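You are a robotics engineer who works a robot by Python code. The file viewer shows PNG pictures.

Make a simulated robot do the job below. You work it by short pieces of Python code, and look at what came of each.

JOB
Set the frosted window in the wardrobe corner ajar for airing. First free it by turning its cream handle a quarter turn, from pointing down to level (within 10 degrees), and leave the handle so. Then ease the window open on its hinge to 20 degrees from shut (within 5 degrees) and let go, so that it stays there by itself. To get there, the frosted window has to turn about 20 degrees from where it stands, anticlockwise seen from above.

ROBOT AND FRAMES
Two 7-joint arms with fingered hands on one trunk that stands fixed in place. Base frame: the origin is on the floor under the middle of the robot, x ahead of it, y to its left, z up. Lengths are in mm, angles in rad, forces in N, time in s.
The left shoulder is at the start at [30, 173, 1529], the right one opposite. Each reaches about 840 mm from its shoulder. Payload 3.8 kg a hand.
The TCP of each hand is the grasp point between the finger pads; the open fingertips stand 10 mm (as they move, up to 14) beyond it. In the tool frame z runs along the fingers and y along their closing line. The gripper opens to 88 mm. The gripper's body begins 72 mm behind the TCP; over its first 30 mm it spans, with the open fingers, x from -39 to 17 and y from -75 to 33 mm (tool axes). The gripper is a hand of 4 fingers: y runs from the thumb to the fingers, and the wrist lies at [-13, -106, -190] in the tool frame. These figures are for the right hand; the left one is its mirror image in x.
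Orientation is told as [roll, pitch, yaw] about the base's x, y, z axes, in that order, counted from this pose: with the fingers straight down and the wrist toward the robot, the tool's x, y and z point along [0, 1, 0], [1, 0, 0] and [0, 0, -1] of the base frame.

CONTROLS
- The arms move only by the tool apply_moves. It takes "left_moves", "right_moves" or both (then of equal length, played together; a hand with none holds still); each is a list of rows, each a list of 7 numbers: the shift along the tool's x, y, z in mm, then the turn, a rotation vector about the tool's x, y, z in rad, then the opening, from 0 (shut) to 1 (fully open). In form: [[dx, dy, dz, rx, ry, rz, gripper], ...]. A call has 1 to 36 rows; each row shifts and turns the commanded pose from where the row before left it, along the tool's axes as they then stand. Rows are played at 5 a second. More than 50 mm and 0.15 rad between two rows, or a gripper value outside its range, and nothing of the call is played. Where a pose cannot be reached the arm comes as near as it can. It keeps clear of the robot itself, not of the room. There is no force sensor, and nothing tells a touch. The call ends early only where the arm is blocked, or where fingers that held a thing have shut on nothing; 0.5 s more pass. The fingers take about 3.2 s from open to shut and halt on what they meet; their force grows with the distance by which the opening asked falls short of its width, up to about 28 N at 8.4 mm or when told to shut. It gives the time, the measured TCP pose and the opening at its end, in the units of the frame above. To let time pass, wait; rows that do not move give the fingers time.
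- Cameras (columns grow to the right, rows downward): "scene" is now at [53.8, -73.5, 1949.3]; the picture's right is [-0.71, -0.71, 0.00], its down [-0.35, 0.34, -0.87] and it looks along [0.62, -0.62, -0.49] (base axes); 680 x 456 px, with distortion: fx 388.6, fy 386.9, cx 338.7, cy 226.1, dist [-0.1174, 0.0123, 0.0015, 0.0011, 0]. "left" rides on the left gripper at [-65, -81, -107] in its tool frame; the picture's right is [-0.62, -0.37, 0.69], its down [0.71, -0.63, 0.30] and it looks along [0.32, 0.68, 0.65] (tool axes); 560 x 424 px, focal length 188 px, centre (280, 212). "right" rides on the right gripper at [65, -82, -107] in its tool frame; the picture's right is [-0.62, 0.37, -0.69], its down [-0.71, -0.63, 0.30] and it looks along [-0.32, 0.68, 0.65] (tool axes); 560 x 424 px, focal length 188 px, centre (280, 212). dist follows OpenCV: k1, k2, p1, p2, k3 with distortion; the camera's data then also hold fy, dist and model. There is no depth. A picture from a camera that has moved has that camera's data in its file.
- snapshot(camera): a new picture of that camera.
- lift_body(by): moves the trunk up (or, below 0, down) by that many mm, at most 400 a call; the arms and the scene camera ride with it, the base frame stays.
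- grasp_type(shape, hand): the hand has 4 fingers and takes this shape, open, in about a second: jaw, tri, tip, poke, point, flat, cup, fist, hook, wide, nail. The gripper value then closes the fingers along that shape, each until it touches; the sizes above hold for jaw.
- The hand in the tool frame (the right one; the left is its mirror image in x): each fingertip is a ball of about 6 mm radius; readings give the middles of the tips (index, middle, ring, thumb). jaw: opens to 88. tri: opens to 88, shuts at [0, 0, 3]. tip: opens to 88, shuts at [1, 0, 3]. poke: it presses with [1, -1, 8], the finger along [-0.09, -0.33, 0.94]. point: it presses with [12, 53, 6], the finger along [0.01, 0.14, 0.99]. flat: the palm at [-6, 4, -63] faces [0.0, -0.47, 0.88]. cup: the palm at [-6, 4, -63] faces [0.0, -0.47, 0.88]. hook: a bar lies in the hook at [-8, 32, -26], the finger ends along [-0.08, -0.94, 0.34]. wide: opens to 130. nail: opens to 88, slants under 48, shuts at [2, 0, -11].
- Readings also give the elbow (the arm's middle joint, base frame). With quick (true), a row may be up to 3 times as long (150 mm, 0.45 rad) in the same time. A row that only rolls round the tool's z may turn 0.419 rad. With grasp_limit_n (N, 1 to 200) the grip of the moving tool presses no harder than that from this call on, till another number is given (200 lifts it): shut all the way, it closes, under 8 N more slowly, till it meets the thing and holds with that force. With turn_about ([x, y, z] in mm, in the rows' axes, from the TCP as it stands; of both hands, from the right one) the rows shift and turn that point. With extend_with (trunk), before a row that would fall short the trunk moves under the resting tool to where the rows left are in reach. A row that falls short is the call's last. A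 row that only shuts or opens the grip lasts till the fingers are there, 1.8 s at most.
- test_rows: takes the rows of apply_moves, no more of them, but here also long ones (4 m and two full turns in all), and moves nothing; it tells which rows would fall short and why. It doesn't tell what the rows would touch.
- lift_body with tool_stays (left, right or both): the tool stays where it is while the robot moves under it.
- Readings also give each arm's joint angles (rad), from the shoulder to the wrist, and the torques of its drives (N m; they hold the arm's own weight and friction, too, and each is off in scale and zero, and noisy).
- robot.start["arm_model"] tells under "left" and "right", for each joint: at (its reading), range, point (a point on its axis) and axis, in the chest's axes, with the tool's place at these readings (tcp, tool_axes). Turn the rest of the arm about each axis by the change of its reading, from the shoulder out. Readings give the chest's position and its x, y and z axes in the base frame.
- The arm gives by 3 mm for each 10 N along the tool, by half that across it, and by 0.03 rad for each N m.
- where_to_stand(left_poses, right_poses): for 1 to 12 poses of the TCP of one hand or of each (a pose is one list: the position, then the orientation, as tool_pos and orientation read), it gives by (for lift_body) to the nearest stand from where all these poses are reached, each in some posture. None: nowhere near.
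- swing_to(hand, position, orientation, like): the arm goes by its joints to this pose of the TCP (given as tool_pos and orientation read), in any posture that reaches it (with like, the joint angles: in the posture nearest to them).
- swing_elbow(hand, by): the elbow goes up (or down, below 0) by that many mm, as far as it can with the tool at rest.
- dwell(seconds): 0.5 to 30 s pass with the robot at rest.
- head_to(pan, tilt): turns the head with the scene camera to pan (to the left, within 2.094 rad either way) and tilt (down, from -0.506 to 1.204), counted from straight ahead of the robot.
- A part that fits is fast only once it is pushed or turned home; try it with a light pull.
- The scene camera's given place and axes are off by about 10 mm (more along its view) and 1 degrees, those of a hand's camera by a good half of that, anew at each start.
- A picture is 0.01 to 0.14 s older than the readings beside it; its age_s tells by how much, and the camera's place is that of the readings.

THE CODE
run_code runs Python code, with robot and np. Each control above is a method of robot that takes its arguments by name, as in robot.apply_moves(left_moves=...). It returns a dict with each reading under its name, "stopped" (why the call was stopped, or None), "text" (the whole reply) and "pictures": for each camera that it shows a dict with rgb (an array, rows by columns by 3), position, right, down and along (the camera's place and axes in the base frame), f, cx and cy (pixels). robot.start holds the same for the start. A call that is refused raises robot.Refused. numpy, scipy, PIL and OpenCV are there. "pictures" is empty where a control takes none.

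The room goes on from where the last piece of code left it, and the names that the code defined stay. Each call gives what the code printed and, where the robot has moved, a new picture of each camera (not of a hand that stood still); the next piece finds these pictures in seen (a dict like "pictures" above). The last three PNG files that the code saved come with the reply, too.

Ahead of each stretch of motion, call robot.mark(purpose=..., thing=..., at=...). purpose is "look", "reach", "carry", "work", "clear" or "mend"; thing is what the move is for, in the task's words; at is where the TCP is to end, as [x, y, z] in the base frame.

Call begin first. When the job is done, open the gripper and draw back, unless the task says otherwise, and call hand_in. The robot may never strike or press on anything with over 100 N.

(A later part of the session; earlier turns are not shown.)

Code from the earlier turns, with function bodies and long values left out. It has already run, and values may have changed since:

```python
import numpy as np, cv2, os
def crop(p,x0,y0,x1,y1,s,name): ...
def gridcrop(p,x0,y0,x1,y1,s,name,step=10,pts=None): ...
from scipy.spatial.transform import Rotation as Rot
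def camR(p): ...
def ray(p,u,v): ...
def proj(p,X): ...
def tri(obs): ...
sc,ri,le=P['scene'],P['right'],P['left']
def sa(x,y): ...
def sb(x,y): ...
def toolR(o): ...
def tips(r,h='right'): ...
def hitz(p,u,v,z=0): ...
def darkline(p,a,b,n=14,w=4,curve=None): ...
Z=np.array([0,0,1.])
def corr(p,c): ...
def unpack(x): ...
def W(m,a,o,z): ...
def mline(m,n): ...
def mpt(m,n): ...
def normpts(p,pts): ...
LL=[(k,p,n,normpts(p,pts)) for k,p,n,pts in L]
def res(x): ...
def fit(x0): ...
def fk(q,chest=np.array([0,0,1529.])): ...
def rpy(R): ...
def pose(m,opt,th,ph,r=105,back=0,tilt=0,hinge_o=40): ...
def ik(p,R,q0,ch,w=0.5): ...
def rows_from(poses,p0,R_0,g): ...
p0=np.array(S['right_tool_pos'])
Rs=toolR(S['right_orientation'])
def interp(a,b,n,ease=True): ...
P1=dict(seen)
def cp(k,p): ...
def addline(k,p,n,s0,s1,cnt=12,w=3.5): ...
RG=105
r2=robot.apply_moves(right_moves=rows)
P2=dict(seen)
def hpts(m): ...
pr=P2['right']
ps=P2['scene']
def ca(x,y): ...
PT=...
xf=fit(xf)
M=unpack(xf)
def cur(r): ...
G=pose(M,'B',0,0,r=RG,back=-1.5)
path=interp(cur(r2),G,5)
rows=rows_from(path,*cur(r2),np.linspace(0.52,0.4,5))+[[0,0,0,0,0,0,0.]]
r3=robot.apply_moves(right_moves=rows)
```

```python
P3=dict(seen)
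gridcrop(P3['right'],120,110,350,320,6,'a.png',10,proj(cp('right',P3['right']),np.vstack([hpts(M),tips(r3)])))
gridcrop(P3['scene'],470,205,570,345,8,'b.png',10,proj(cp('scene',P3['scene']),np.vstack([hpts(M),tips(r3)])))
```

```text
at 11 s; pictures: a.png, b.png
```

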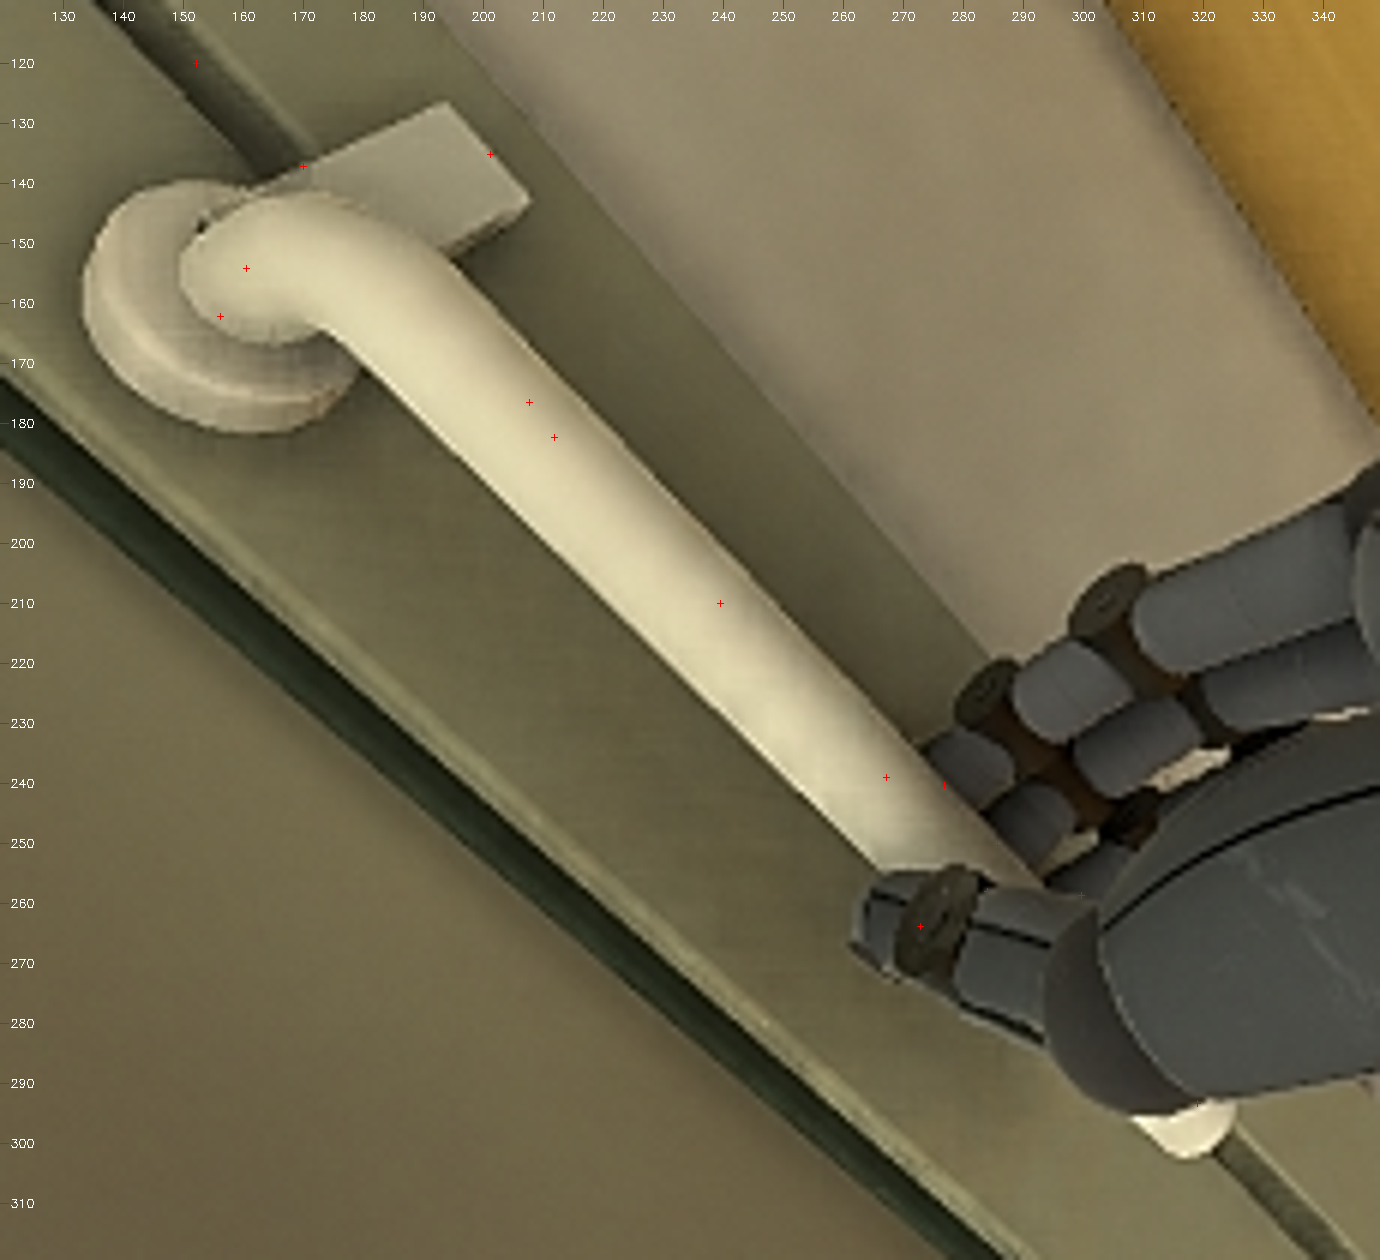

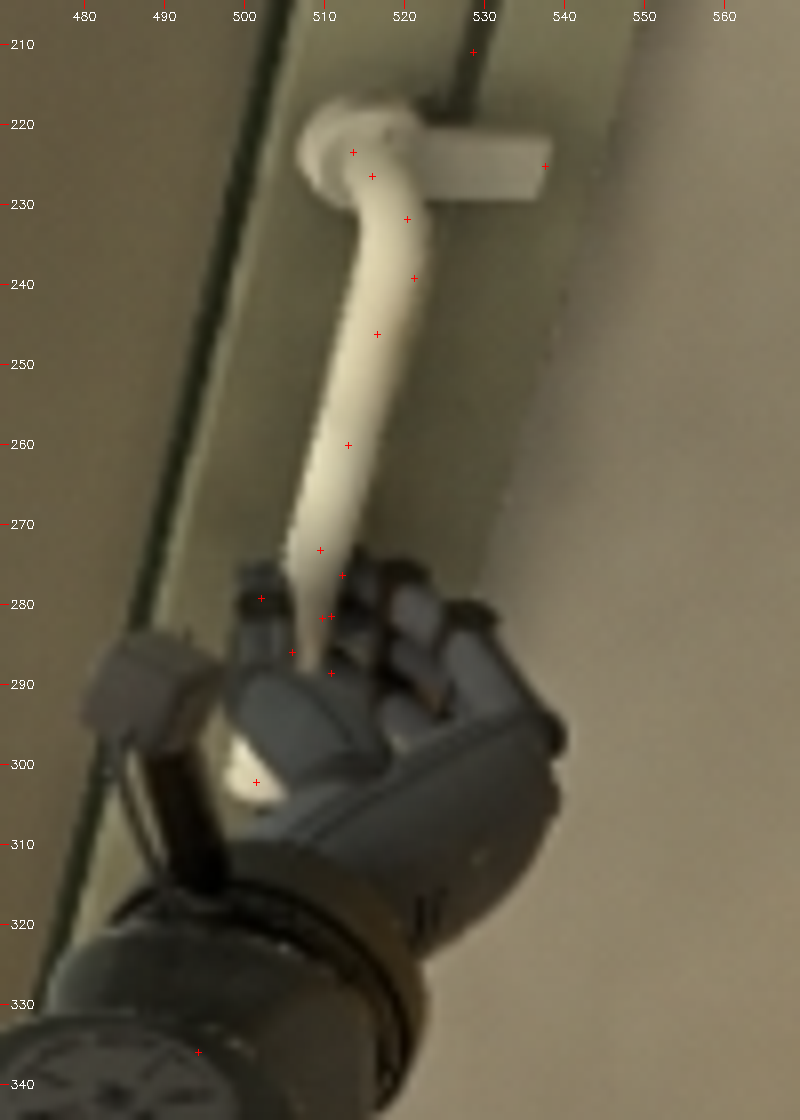

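```python
hub=W(M,M['aH'],M['d']-M['off'],M['zH'])
def about(P_,c,ax,t):
    T=Rot.from_rotvec(ax*t).as_matrix();return c+T@(P_[0]-c),T@P_[1]
def ease(n,k=0.6):
    t=np.linspace(0,1,n+1)[1:];return (1-k)*t+k*(3*t*t-2*t**3)
G0=((G[0]+cur(r3)[0])/2,G[1])
turn=[about(G0,hub,M['o'],t*np.radians(91)) for t in ease(17)]
Hn=W(M,M['aL'],M['d']+40,0)
push=[about(turn[-1],Hn,Z,t) for t in np.linspace(0,0.39,9)[1:]]
t=robot.test_rows(right_moves=rows_from(turn+push,*G0,0));print(t['text'])
if t['text'].startswith('every row'):
    robot.mark(purpose='work',thing='cream handle of the frosted window',at=[float(v) for v in turn[-1][0]])
    r4=robot.apply_moves(right_moves=rows_from(turn,*G0,0))
    print(r4['text'],r4['stopped']);print(turn[-1][0],rpy(turn[-1][1]))
```

```text
every row is in reach
right fingertips at the last pose, as now bent (base frame): [[462.0, -784.0, 1426.0], [469.0, -772.0, 1425.0], [470.0, -757.0, 1426.0], [463.0, -780.0, 1446.0]]
clock: 15.3
left_tool_pos: [296.2, -39.5, 1616.9]
left_orientation: [0.0, 0.0, 0.001]
left_finger_gap: 87.5
left_shape: jaw
left_fingertips: [[-5.4, 48.9, 1.7], [8.9, 50.0, 3.7], [22.2, 49.9, 0.6], [0.0, -49.4, 0.8]]
left_joint angles: [-1.272, 0.154, -0.157, 1.372, -0.698, 1.588, 0.976]
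left_joint torques: [-1.32, -3.64, 1.02, -4.72, -0.43, -0.25, 0.03]
left_elbow: [58.7, 201.1, 1671.1]
right_tool_pos: [316.3, -651.0, 1434.6]
right_orientation: [-1.32, 1.555, 1.037]
right_finger_gap: 6.5
right_shape: jaw
right_fingertips: [[5.0, 8.3, 2.9], [-7.5, 10.4, 4.0], [-22.4, 10.6, 0.2], [0.2, -10.0, 1.7]]
right_joint angles: [-1.162, -1.21, -0.84, 1.904, 1.204, -1.412, 0.698]
right_joint torques: [0.48, 13.1, 7.48, -1.22, -1.3, 0.74, 0.26]
right_elbow: [-62.1, -482.4, 1380.1]
right joints allow a turn about the tool's z of: [1.92, -6.283]
trunk travel left (down, up): [-356.0, 234.0]
chest position: [-0.1, -0.7, 1347.7]
chest axes: [[1.0, 0.0, -0.0006], [0.0, 1.0, 0.0002], [0.0006, -0.0002, 1.0]]
head pan, tilt: [-0.784, 0.508] None
[ 316.432 -649.189 1434.789] [-1.571  1.553  0.783]
at 15 s; pictures: scene, right
```

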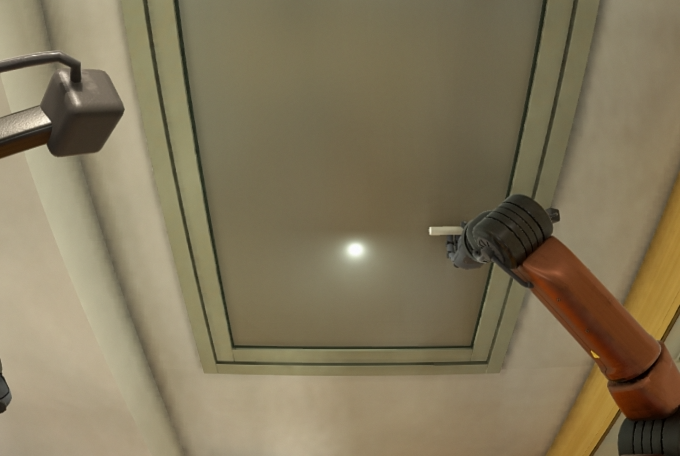

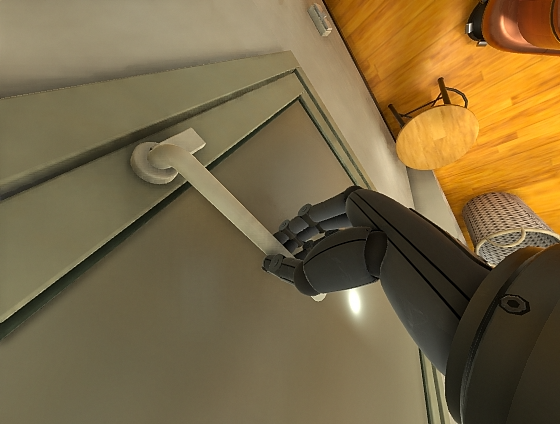

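```python
P4=dict(seen)
def hito(q,u,v,o_):
    o,d=ray(q,u,v);X=o+d*(o_-o@M['o'])/(d@M['o']);return np.array([X@M['a'],X@M['o'],X[2]])
p4,R4=cur(r4)
cam=np.array([65,-82,-107.]);cr=np.array([-.62,.37,-.69]);cd=np.array([-.71,-.63,.30]);cl=np.array([-.32,.68,.65])
box=np.array([cam+cr*i*13+cd*j*13-cl*k for i in(-1,1) for j in (-1,1) for k in (0,26)]+[cam])
q=cp('scene',P4['scene'])
gridcrop(P4['scene'],415,180,575,280,8,'a.png',10,proj(q,p4+box@R4.T))
gridcrop(sc,440,10,560,120,8,'b.png',10,proj(cp('scene',sc),p0+box@Rs.T))
gridcrop(P3['scene'],450,265,550,365,8,'c.png',10,proj(cp('scene',P3['scene']),cur(r3)[0]+box@cur(r3)[1].T))
print(box)
print(hito(q,430,231,M['d']-M['off']),M['aH'],M['zH'])
for oo in (550,565,580): print(hito(q,560,215,oo),p4@M['a'],p4@M['o'])
```

```text
[[  82.29  -78.62 -101.93]
 [  90.61  -96.3  -118.83]
 [  63.83  -95.    -94.13]
 [  72.15 -112.68 -111.03]
 [  66.17  -69.   -119.87]
 [  74.49  -86.68 -136.77]
 [  47.71  -85.38 -112.07]
 [  56.03 -103.06 -128.97]
 [  65.    -82.   -107.  ]]
[ 175.066  681.513 1435.892] 339.0499480699519 1433.9002173380393
[ 315.807  550.    1536.208] 234.81960080540028 684.6213881245549
[ 325.816  565.    1528.526] 234.81960080540028 684.6213881245549
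[ 335.825  580.    1520.844] 234.81960080540028 684.6213881245549
at 15 s; pictures: a.png, b.png, c.png
```

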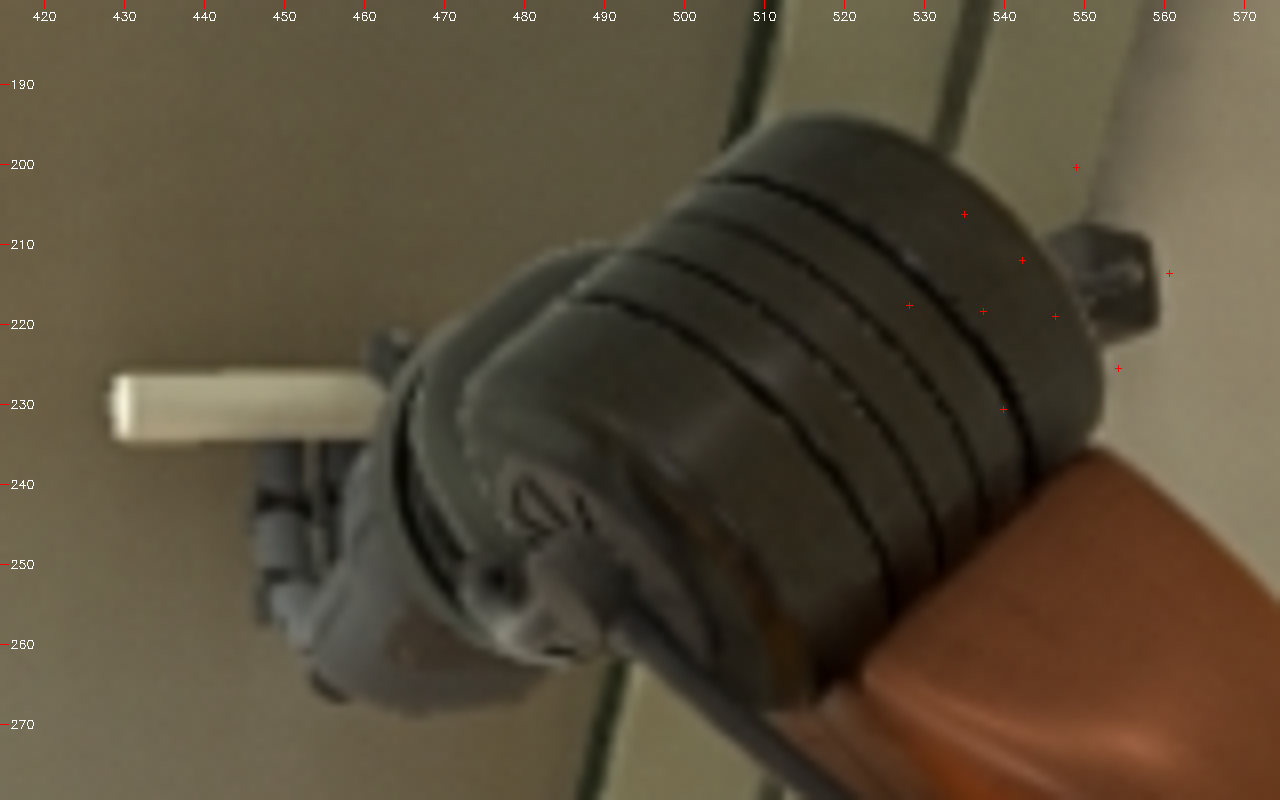

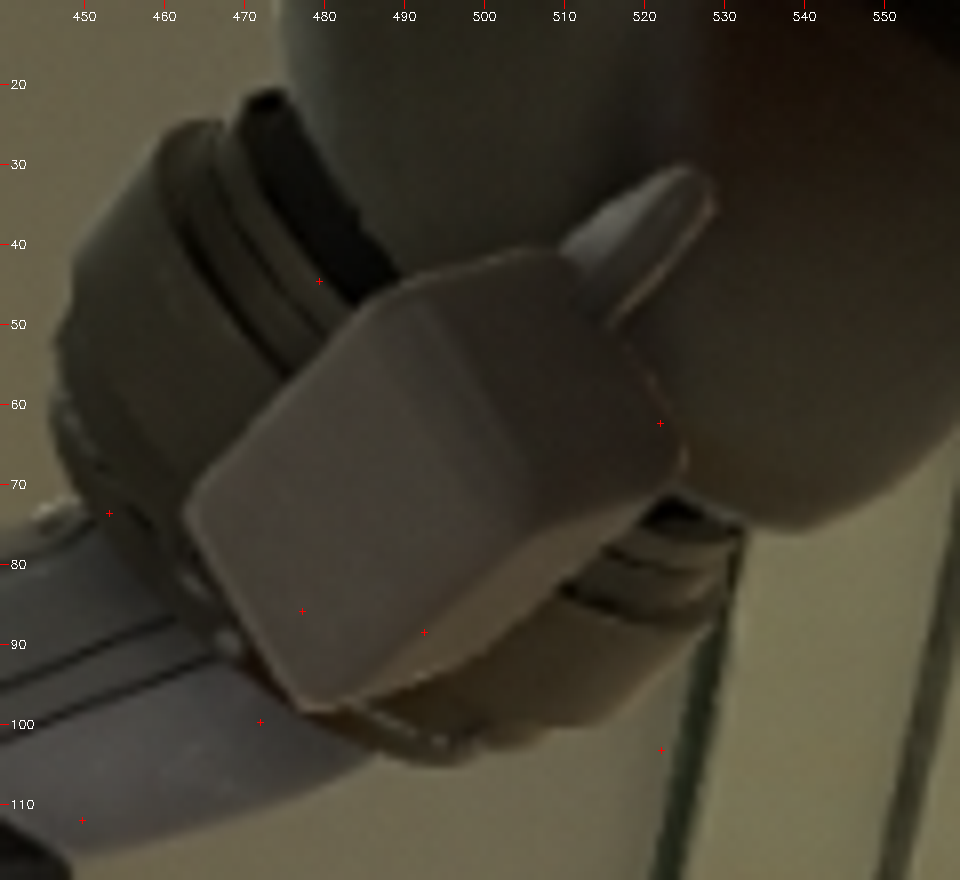

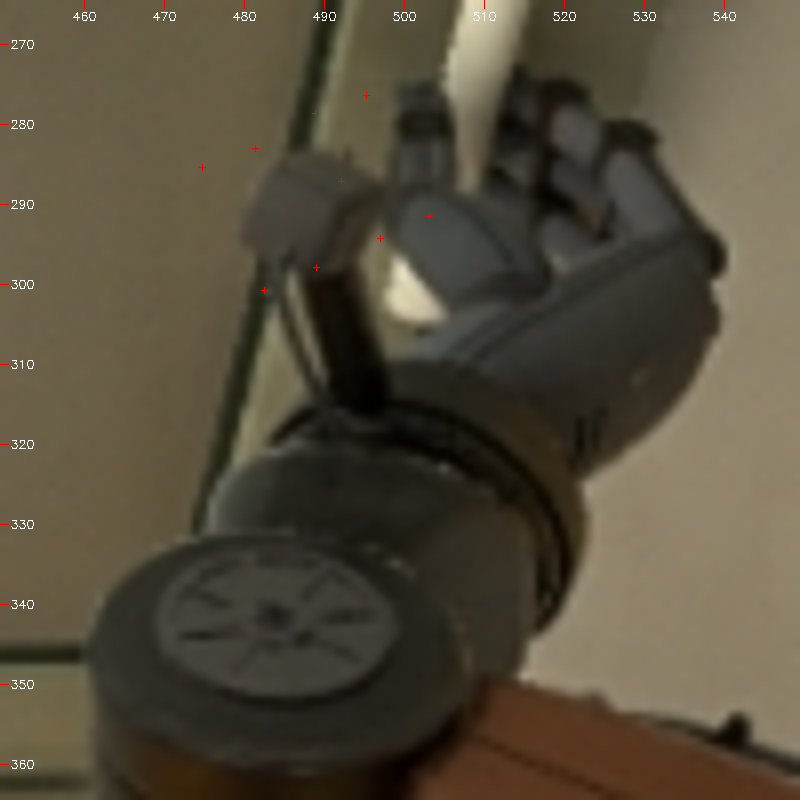

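```python
T0=turn[-1]
def pushpose(ph,H=Hn,k=0.7):
    return about(T0,H,Z,ph)[0],Rot.from_rotvec(Z*ph*k).as_matrix()@T0[1]
push1=[pushpose(np.radians(14)*t) for t in ease(16)]
t=robot.test_rows(right_moves=rows_from(push1+[pushpose(np.radians(a)) for a in (17,20,22)],*T0,0));print(t['text'])
robot.mark(purpose='work',thing='frosted window',at=[float(v) for v in pushpose(np.radians(20))[0]])
r5=robot.apply_moves(right_moves=rows_from(push1,*T0,0))
print(r5['text'],r5['stopped']);print(push1[-1][0],Rot.from_matrix(push1[-1][1].T@cur(r5)[1]).as_rotvec())
```

```text
every row is in reach
right fingertips at the last pose, as now bent (base frame): [[459.0, -783.0, 1426.0], [466.0, -772.0, 1425.0], [470.0, -757.0, 1426.0], [461.0, -778.0, 1445.0]]
clock: 19.0
left_tool_pos: [293.7, -38.6, 1618.1]
left_orientation: [0.0, 0.0, 0.001]
left_finger_gap: 87.5
left_shape: jaw
left_fingertips: [[-5.4, 48.9, 1.7], [8.9, 50.0, 3.7], [22.2, 49.9, 0.6], [0.0, -49.4, 0.8]]
left_joint angles: [-1.272, 0.155, -0.157, 1.37, -0.698, 1.59, 0.974]
left_joint torques: [-1.44, -2.99, 1.11, -4.7, -0.44, -0.24, 0.03]
left_elbow: [58.6, 208.3, 1670.1]
right_tool_pos: [399.9, -736.3, 1435.9]
right_orientation: [-1.336, 1.55, 1.191]
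right_finger_gap: 0.6
right_shape: jaw
right_fingertips: [[6.2, 1.4, 1.7], [-8.4, -5.0, -1.9], [-21.8, 1.0, -1.3], [0.2, 5.7, -3.2]]
right_joint angles: [-1.464, -1.166, -0.963, 1.314, 1.278, -1.236, 0.234]
right_joint torques: [-3.26, 16.06, 5.12, 1.0, -0.11, 1.11, 0.0]
right_elbow: [29.3, -493.2, 1386.8]
right joints allow a turn about the tool's z of: [2.094, -6.109]
trunk travel left (down, up): [-356.0, 234.0]
chest position: [-0.8, -0.1, 1348.2]
chest axes: [[1.0, -0.0001, 0.0005], [0.0001, 1.0, -0.0001], [-0.0005, 0.0001, 1.0]]
head pan, tilt: [-0.784, 0.508] None
[ 401.525 -737.562 1434.789] [-0.005 -0.002  0.003]
at 19 s; pictures: scene, right
```

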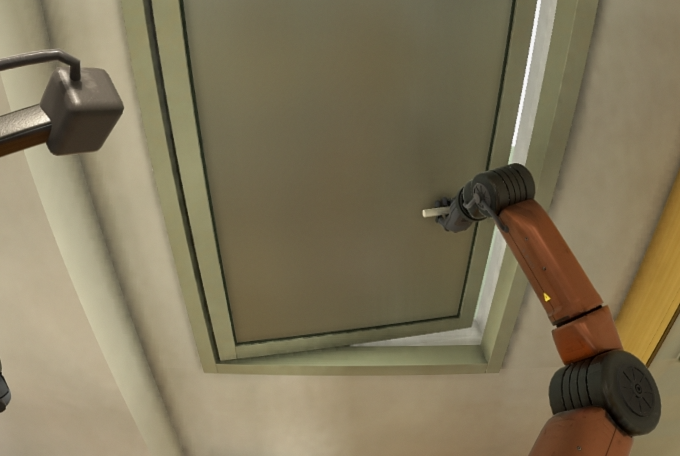

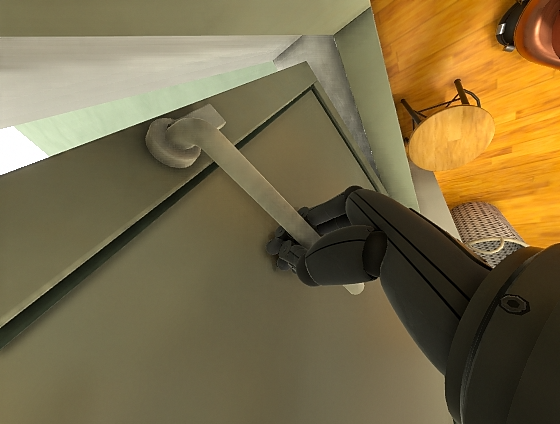

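```python
P5=dict(seen)
def hz(q,uv,z):
    o,d=ray(q,*uv);X=o+d*(z-o[2])/d[2];return np.array([X@M['a'],X@M['o']])
# glass-seal bottom line when shut -> its height
qs=cp('scene',P4['scene'])
shut=darkline(P4['scene'],(232,347),(471,347),16,3)
zs=np.mean([hito(qs,*uv,M['d']+12)[2] for uv in shut]);print(zs)
def lineang(q,pts,z):
    X=np.array([hz(q,uv,z) for uv in pts]);c=np.polyfit(X[:,0],X[:,1],1);return np.degrees(np.arctan(c[0])),c,np.std(np.polyval(c,X[:,0])-X[:,1])
print(lineang(qs,shut,zs))
q5=cp('scene',P5['scene'])
op=darkline(P5['scene'],(237,343),(459,316),16,3);print(lineang(q5,op,zs))
gridcrop(P5['scene'],200,150,560,390,4,'a.png',20,op)
gridcrop(P5['right'],130,90,400,310,5,'b.png',10,proj(cp('right',P5['right']),tips(r5)))
gridcrop(P5['scene'],410,155,550,250,9,'c.png',10,proj(q5,tips(r5)))
```

```text
1108.173639239762
(np.float64(-0.095140787512258), array([ -0.002, 724.933]), np.float64(0.17527517421623343))
(np.float64(10.00571936327247), array([  0.176, 771.613]), np.float64(0.2829383228043578))
at 19 s; pictures: a.png, b.png, c.png
```

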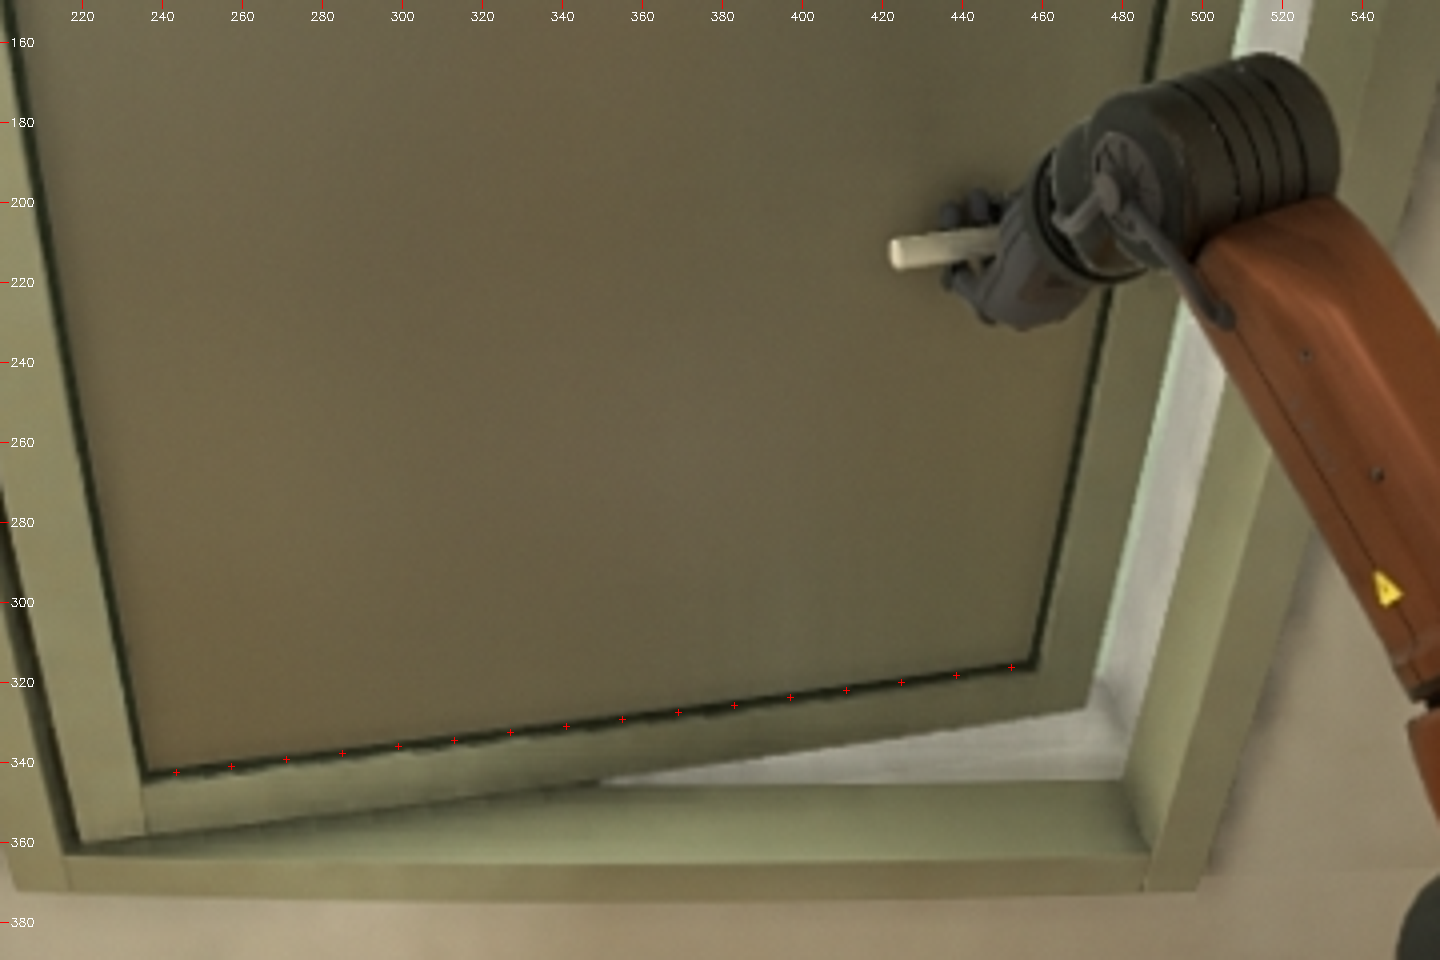

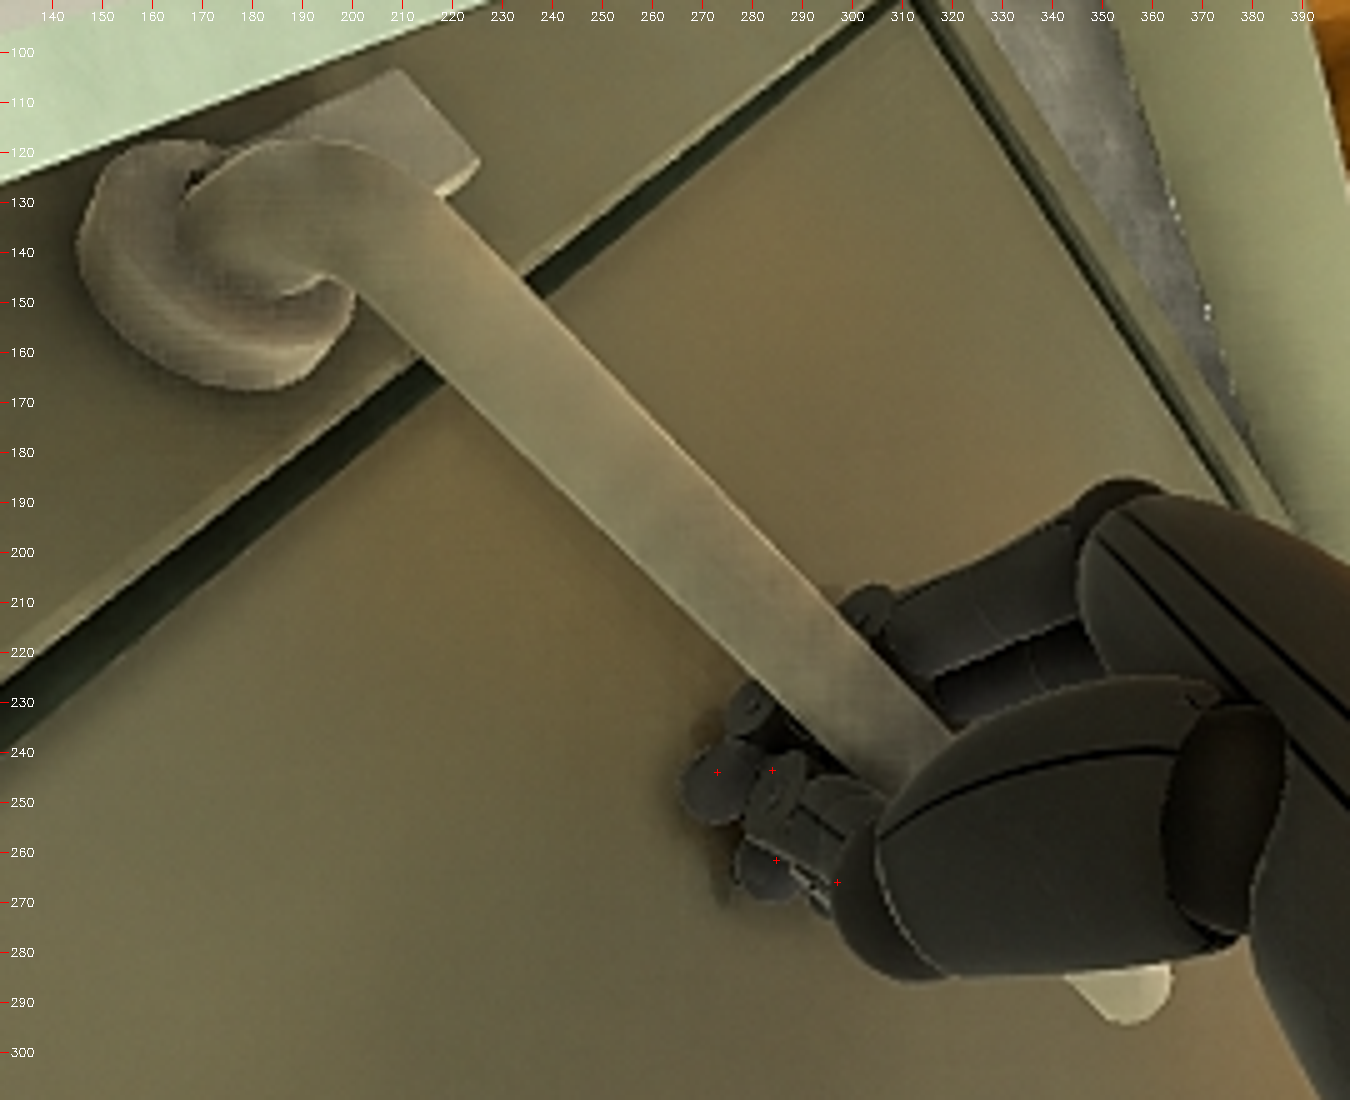

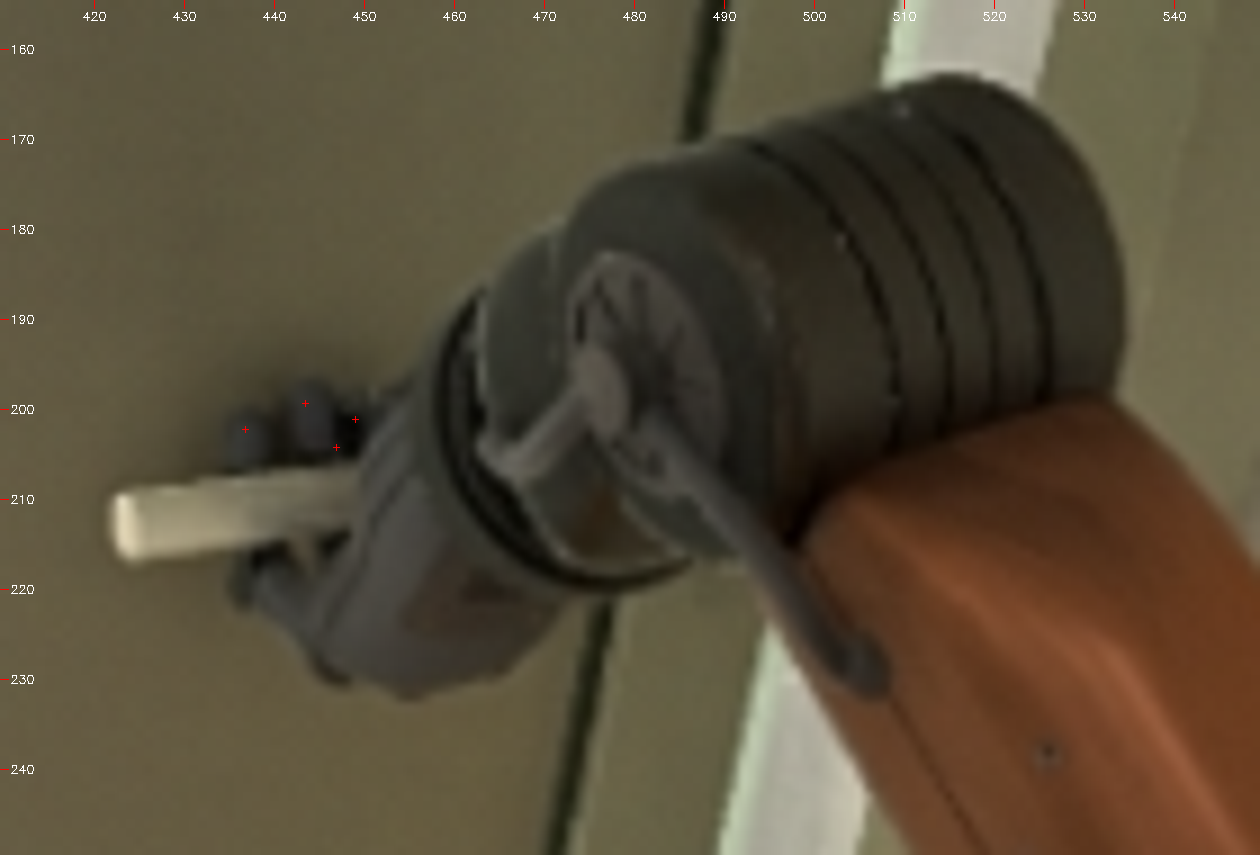

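```python
def corner(p,q,bot,a,b):
    v=darkline(p,a,b,8,3)
    n=lambda pts: np.linalg.svd(np.array([ray(q,*uv)[1] for uv in pts]))[2][-1]
    d=np.cross(n(bot),n(v));o=q['position'];X=o+d*(zs-o[2])/d[2];return np.array([X@M['a'],X@M['o']])
A0=corner(P4['scene'],qs,shut,(231,340),(178,10));B0=corner(P4['scene'],qs,shut,(473,342),(491,272))
A1=corner(P5['scene'],q5,op,(235,338),(184,10));B1=corner(P5['scene'],q5,op,(459,311),(476,228))
print(A0,B0,A1,B1,np.linalg.norm(B0-A0),np.linalg.norm(B1-A1))
an=np.arctan2(*(B1-A1)[::-1])-np.arctan2(*(B0-A0)[::-1]);R2=np.array([[np.cos(an),-np.sin(an)],[np.sin(an),np.cos(an)]])
Hh=np.linalg.solve(np.eye(2)-R2,(A1+B1)/2-R2@(A0+B0)/2);print(np.degrees(an),Hh)
p5,R5=cur(r5);print('tcp',p5@M['a'],p5@M['o'])
print('jamb',hz(q5,(487,363),M['zB']-3),hz(q5,(480,344),M['zB']-3),'reveal',hz(q5,(473,319),M['zB']-35))
wr=p5+R5@[-13,-106,-190];print('wrist',wr@M['a'],wr@M['o'],hito(q5,534.5,190,wr@M['o']-25))
H2=W(M,Hh[0],Hh[1],0);T1=push1[-1]
def pp(ph,k=0.6): return about(T1,H2,Z,ph)[0],Rot.from_rotvec(Z*ph*k).as_matrix()@T1[1]
for a in (0,3,6,10):
    p,R=pp(np.radians(a));print(a,[(np.array([X@M['a'],X@M['o']]).round(0)) for X in (p,p+R@[87,-96,-125],p+R@[-13,-106,-190])])
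print(robot.test_rows(right_moves=rows_from([pp(np.radians(a)) for a in range(1,13)],*T1,0))['text'])
print(ik(*pp(np.radians(10)),np.array(r5['right_joint angles']),np.array(r5['chest position'])))
```

```text
[-222.516  725.304] [319.425 724.399] [-217.254  733.291] [315.494 827.267] 541.9426458669536 540.972903498014
10.099708798434659 [-264.842  756.331]
tcp 235.69896861363324 804.0545355847883
jamb [363.1   710.899] [364.842 771.486] reveal [389.961 896.352]
wrist 257.72977552135154 615.5431193719127 [ 294.623  590.543 1554.4  ]
0 [array([235., 806.]), array([344., 698.]), array([257., 617.])]
3 [array([232., 832.]), array([344., 728.]), array([259., 644.])]
6 [array([227., 858.]), array([343., 757.]), array([261., 671.])]
10 [array([219., 892.]), array([339., 796.]), array([260., 706.])]
right hand would fall short: row 12 (row 12: the arm is stretched; short by 8.0 mm and 0.017 rad; the last pose is in reach with the trunk moved by 50.0 mm; with extend_with the robot looks for a place from which the rows are in reach)
right fingertips at the last pose, as now bent (base frame): [[488.0, -800.0, 1434.0], [491.0, -787.0, 1440.0], [498.0, -774.0, 1434.0], [487.0, -793.0, 1429.0]]
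(array([-1.897, -1.081, -1.006,  0.553,  1.311, -1.156, -0.272]), np.float64(0.0074402217599110225))
at 19 s; pictures: scene
```

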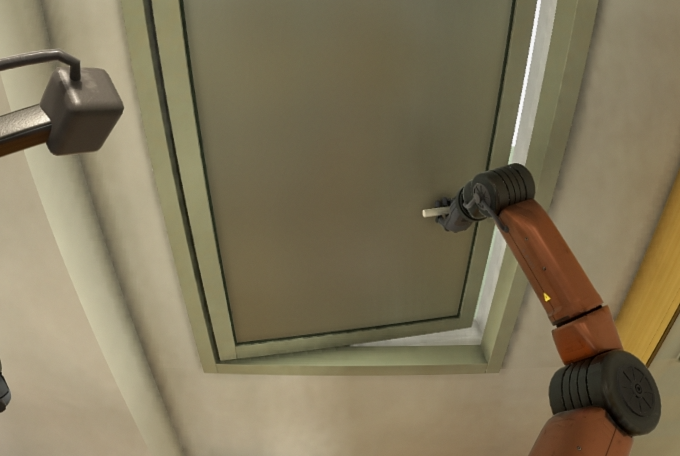

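```python
push2=[pp(np.radians(9.7)*t) for t in ease(13)]
robot.mark(purpose='work',thing='frosted window',at=[float(v) for v in push2[-1][0]])
r6=robot.apply_moves(right_moves=rows_from(push2,*T1,0))
print(r6['text'],r6['stopped']);print(push2[-1][0],Rot.from_matrix(push2[-1][1].T@cur(r6)[1]).as_rotvec())
def sashpt(a,o,z,ph): 
    X=W(M,a,o,z);return H2+Rot.from_rotvec(Z*ph).as_matrix()@(X-H2)
def winang(p,guess):
    q=cp('scene',p);ph=np.radians(guess)
    a,b=proj(q,sashpt(*A0,zs,ph))[0],proj(q,sashpt(*B0,zs,ph))[0]
    pts=darkline(p,a,b,16,4);return lineang(q,pts,zs),len(pts)
s=robot.snapshot(camera='scene')['pictures']['scene'];print(winang(s,19.8))
```

```text
clock: 22.2
left_tool_pos: [293.3, -38.2, 1618.2]
left_orientation: [0.0, 0.0, 0.001]
left_finger_gap: 87.5
left_shape: jaw
left_fingertips: [[-5.4, 48.9, 1.7], [8.9, 50.0, 3.7], [22.2, 49.9, 0.6], [0.0, -49.4, 0.8]]
left_joint angles: [-1.272, 0.154, -0.157, 1.37, -0.698, 1.59, 0.974]
left_joint torques: [-1.41, -3.01, 1.2, -4.66, -0.42, -0.29, 0.07]
left_elbow: [58.6, 208.3, 1670.1]
right_tool_pos: [467.8, -785.0, 1435.6]
right_orientation: [-1.516, 1.549, 1.11]
right_finger_gap: 0.2
right_shape: jaw
right_fingertips: [[4.9, -2.9, 0.0], [-7.7, -7.3, -2.1], [-22.2, 1.0, -1.8], [-0.3, 9.5, -3.7]]
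right_joint angles: [-1.855, -1.082, -1.028, 0.614, 1.344, -1.157, -0.234]
right_joint torques: [-4.78, 18.07, 3.07, 2.87, 0.23, 1.08, 0.0]
right_elbow: [139.2, -471.1, 1419.4]
right joints allow a turn about the tool's z of: [0.175, -3.665]
trunk travel left (down, up): [-356.0, 234.0]
chest position: [-1.1, 0.2, 1348.2]
chest axes: [[1.0, 0.0, 0.0008], [0.0, 1.0, -0.0003], [-0.0008, 0.0003, 1.0]]
head pan, tilt: [-0.784, 0.508] None
[ 471.481 -785.865 1434.789] [-0.001  0.     0.004]
((np.float64(19.537097133509068), array([  0.355, 816.449]), np.float64(0.3805819150922325)), 16)
at 22 s; pictures: scene, right
```

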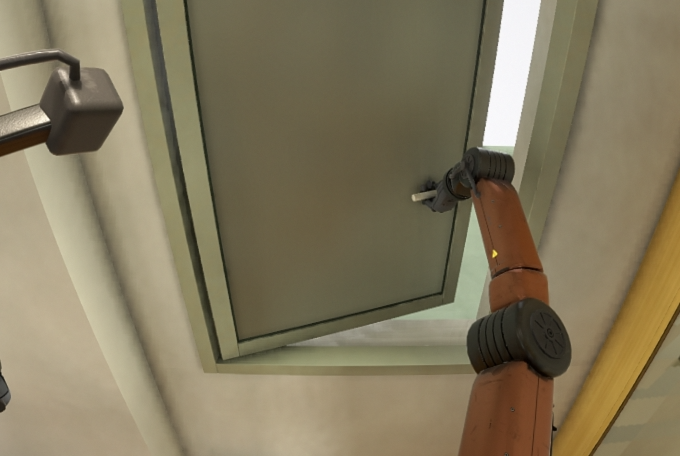

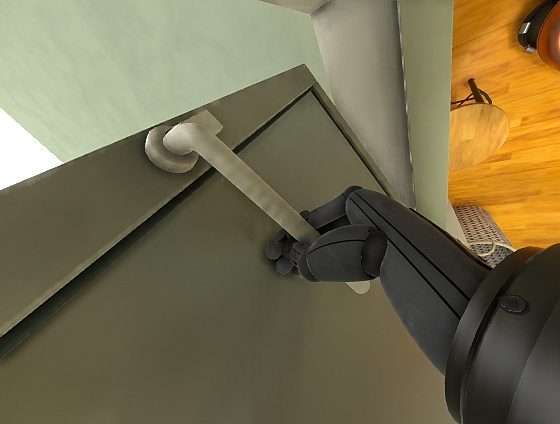

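```python
T2=push2[-1]
back=-(Rot.from_rotvec(Z*np.radians(2)).as_matrix()@M['o'])
end=T2[0]+back*230
robot.mark(purpose='clear',thing='cream handle of the frosted window',at=[float(v) for v in end])
rel=[(T2[0]+back*d,T2[1]) for d in (6,11)]
r7=robot.apply_moves(right_moves=rows_from(rel,*T2,[0.06,0.12])+[[0,0,0,0,0,0,0.65]])
print(r7['text'],r7['stopped'])
s=robot.snapshot(camera='scene')['pictures']['scene'];print(winang(s,19.6))
```

```text
clock: 24.1
left_tool_pos: [295.1, -39.4, 1617.2]
left_orientation: [0.0, 0.0, 0.001]
left_finger_gap: 87.5
left_shape: jaw
left_fingertips: [[-5.4, 48.9, 1.7], [8.9, 50.0, 3.7], [22.2, 49.9, 0.6], [0.0, -49.4, 0.8]]
left_joint angles: [-1.272, 0.155, -0.157, 1.37, -0.698, 1.59, 0.974]
left_joint torques: [-1.32, -3.09, 1.02, -4.64, -0.41, -0.26, 0.03]
left_elbow: [58.6, 208.3, 1670.1]
right_tool_pos: [464.0, -778.3, 1434.6]
right_orientation: [-1.414, 1.548, 1.215]
right_finger_gap: 56.4
right_shape: jaw
right_fingertips: [[4.4, 33.5, 3.3], [-9.6, 35.1, 2.6], [-22.7, 35.0, -0.2], [-0.1, -34.7, 2.0]]
right_joint angles: [-1.787, -1.101, -1.019, 0.745, 1.342, -1.171, -0.161]
right_joint torques: [-2.76, 18.02, 3.84, 2.24, 0.01, 0.62, 0.05]
right_elbow: [117.8, -479.7, 1409.9]
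right joints allow a turn about the tool's z of: [0.349, -3.84]
trunk travel left (down, up): [-356.0, 234.0]
chest position: [-0.4, 0.6, 1347.5]
chest axes: [[1.0, 0.0, -0.0002], [0.0, 1.0, 0.0002], [0.0002, -0.0002, 1.0]]
head pan, tilt: [-0.784, 0.508] None
((np.float64(19.414663678890694), array([  0.352, 815.837]), np.float64(0.3626638371167409)), 16)
at 24 s; pictures: scene, right
```

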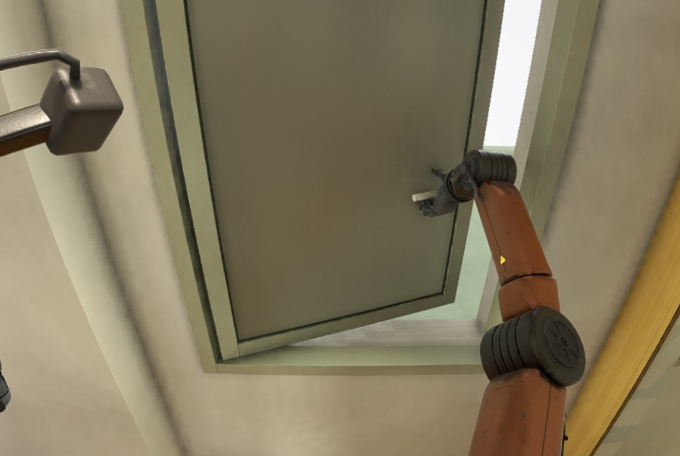

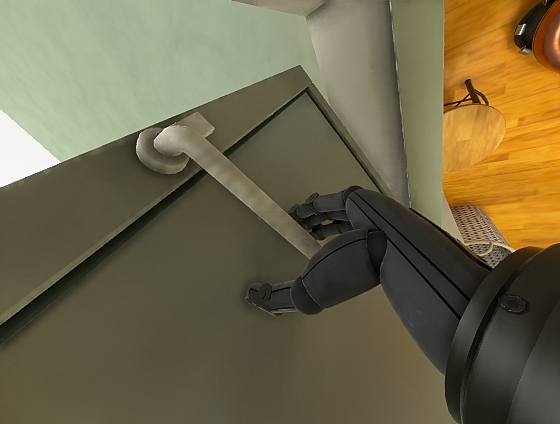

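```python
E=(end,Rot.from_rotvec(Z*np.radians(-10)).as_matrix()@T2[1])
out=interp(rel[-1],E,11)
rows=rows_from(out,*rel[-1],np.minimum(1,np.linspace(0.7,1.2,11)))
t=robot.test_rows(right_moves=rows);print(t['text'])
print([round((p+R@[87,-96,-125])@M['a']) for p,R in out])
if t['text'].startswith('every row'):
    r8=robot.apply_moves(right_moves=rows);print(r8['text'],r8['stopped'])
    s=robot.snapshot(camera='scene')['pictures']['scene'];w=winang(s,19.5);print(w)
    h=robot.snapshot(camera='right')['pictures']['right']
    ph=np.radians(w[0][0]+0.1)
    pts=np.array([sashpt(M['aH']-r*np.cos(e),M['d']-M['off'],M['zH']+r*np.sin(e),ph) for r in (0,80,160) for e in np.radians([-10,0,10])])
    gridcrop(s,395,160,515,240,9,'a.png',10,proj(cp('scene',s),pts))
    gridcrop(h,60,150,280,350,5,'b.png',10,proj(cp('right',h),pts))
```

```text
every row is in reach
right fingertips at the last pose, as now bent (base frame): [[302.0, -634.0, 1402.0], [311.0, -623.0, 1402.0], [318.0, -610.0, 1402.0], [304.0, -630.0, 1471.0]]
[339, 338, 337, 336, 335, 334, 332, 331, 330, 329, 328]
clock: 26.7
left_tool_pos: [294.7, -39.2, 1617.3]
left_orientation: [0.0, 0.0, 0.001]
left_finger_gap: 87.5
left_shape: jaw
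left_fingertips: [[-5.4, 48.9, 1.7], [8.9, 50.0, 3.7], [22.2, 49.9, 0.6], [0.0, -49.4, 0.8]]
left_joint angles: [-1.272, 0.154, -0.157, 1.372, -0.698, 1.588, 0.976]
left_joint torques: [-1.23, -2.78, 1.22, -4.57, -0.42, -0.29, 0.06]
left_elbow: [59.2, 206.8, 1670.4]
right_tool_pos: [303.1, -627.2, 1436.1]
right_orientation: [-1.52, 1.552, 0.936]
right_finger_gap: 82.4
right_shape: jaw
right_fingertips: [[4.7, 49.8, 2.3], [-9.7, 49.0, 4.4], [-24.1, 50.0, -0.6], [0.2, -49.3, 1.3]]
right_joint angles: [-1.058, -1.206, -0.806, 1.97, 1.333, -1.332, 0.632]
right_joint torques: [-0.7, 12.0, 5.8, -1.26, -0.36, 0.45, 0.02]
right_elbow: [-90.9, -471.3, 1385.1]
right joints allow a turn about the tool's z of: [1.92, -6.283]
trunk travel left (down, up): [-356.0, 234.0]
chest position: [-0.7, 0.7, 1347.9]
chest axes: [[1.0, 0.0, 0.0], [0.0, 1.0, 0.0001], [0.0, -0.0001, 1.0]]
head pan, tilt: [-0.784, 0.508] None
((np.float64(19.411270373993858), array([  0.352, 815.663]), np.float64(0.4676226287531976)), 16)
at 27 s; pictures: scene, right, a.png, b.png
```

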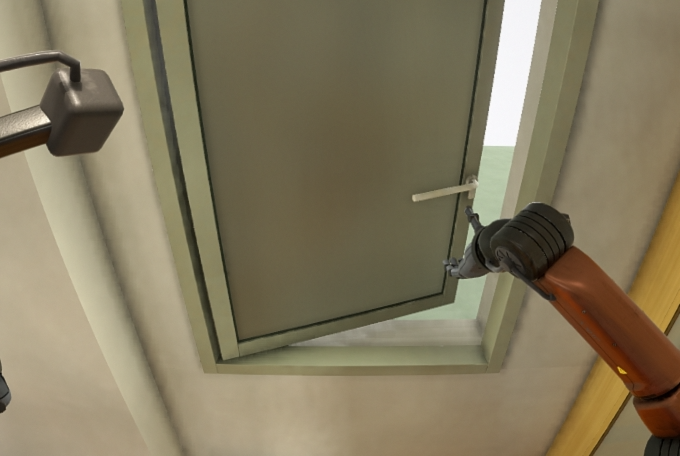

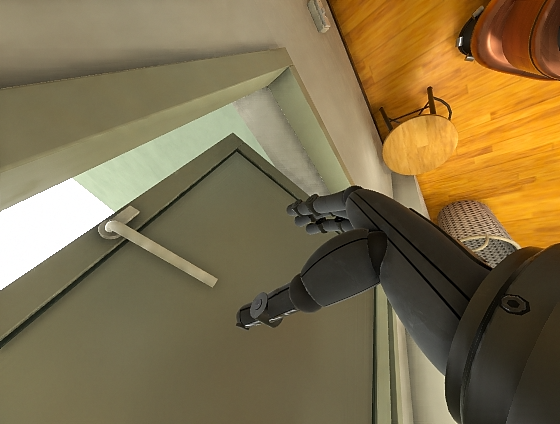

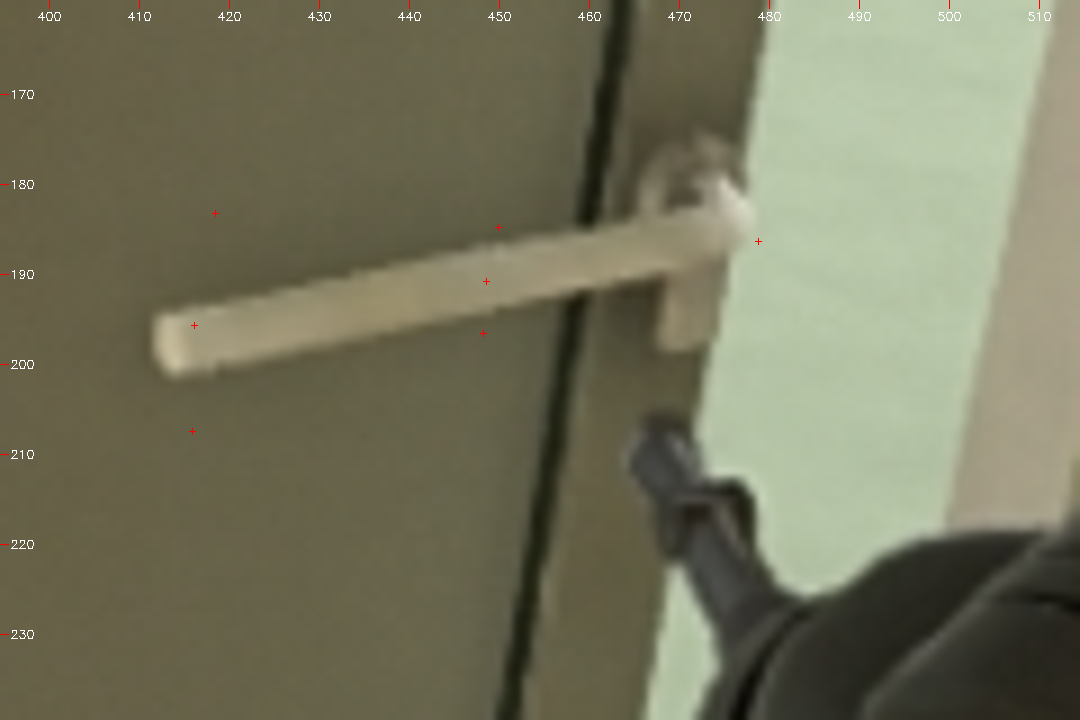

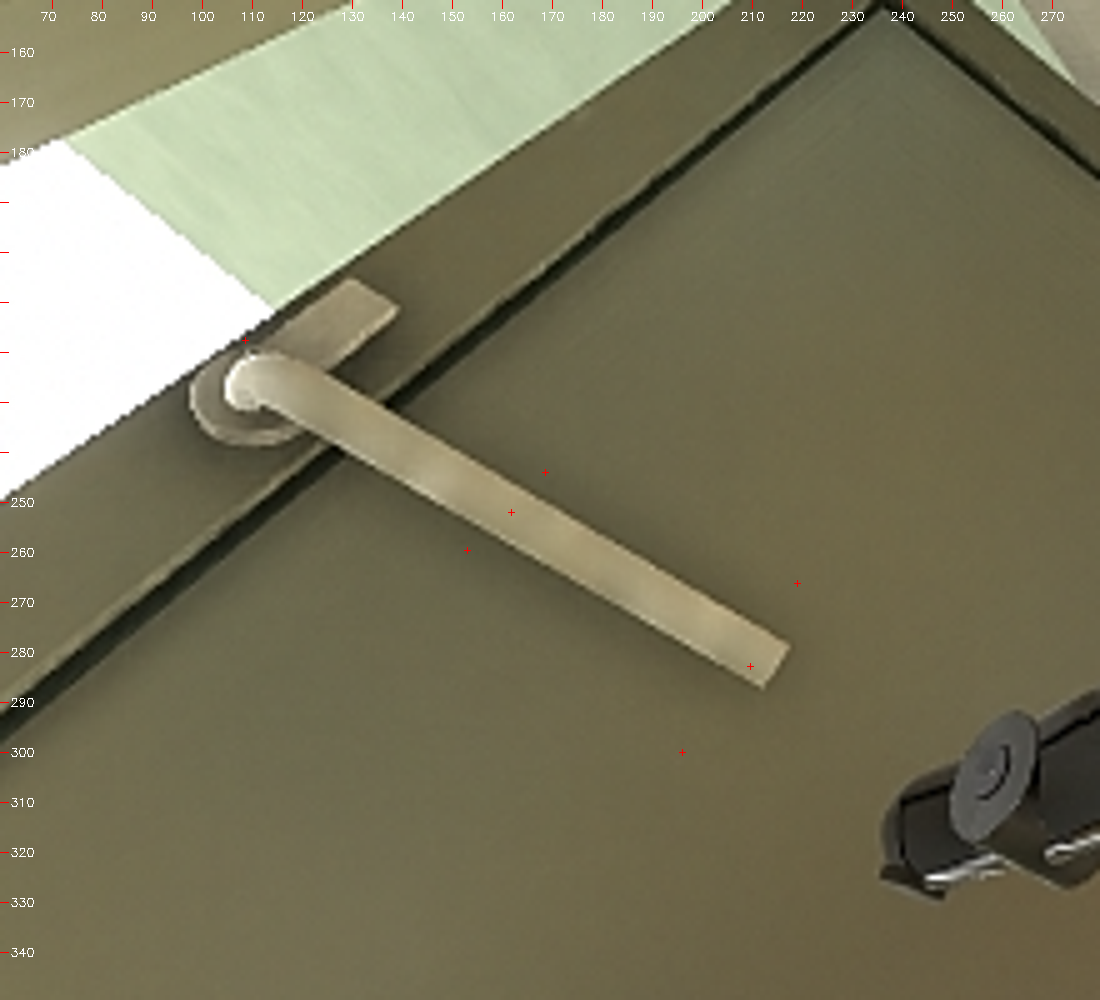

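Request:
hand_in()

```text
Handed in.
```

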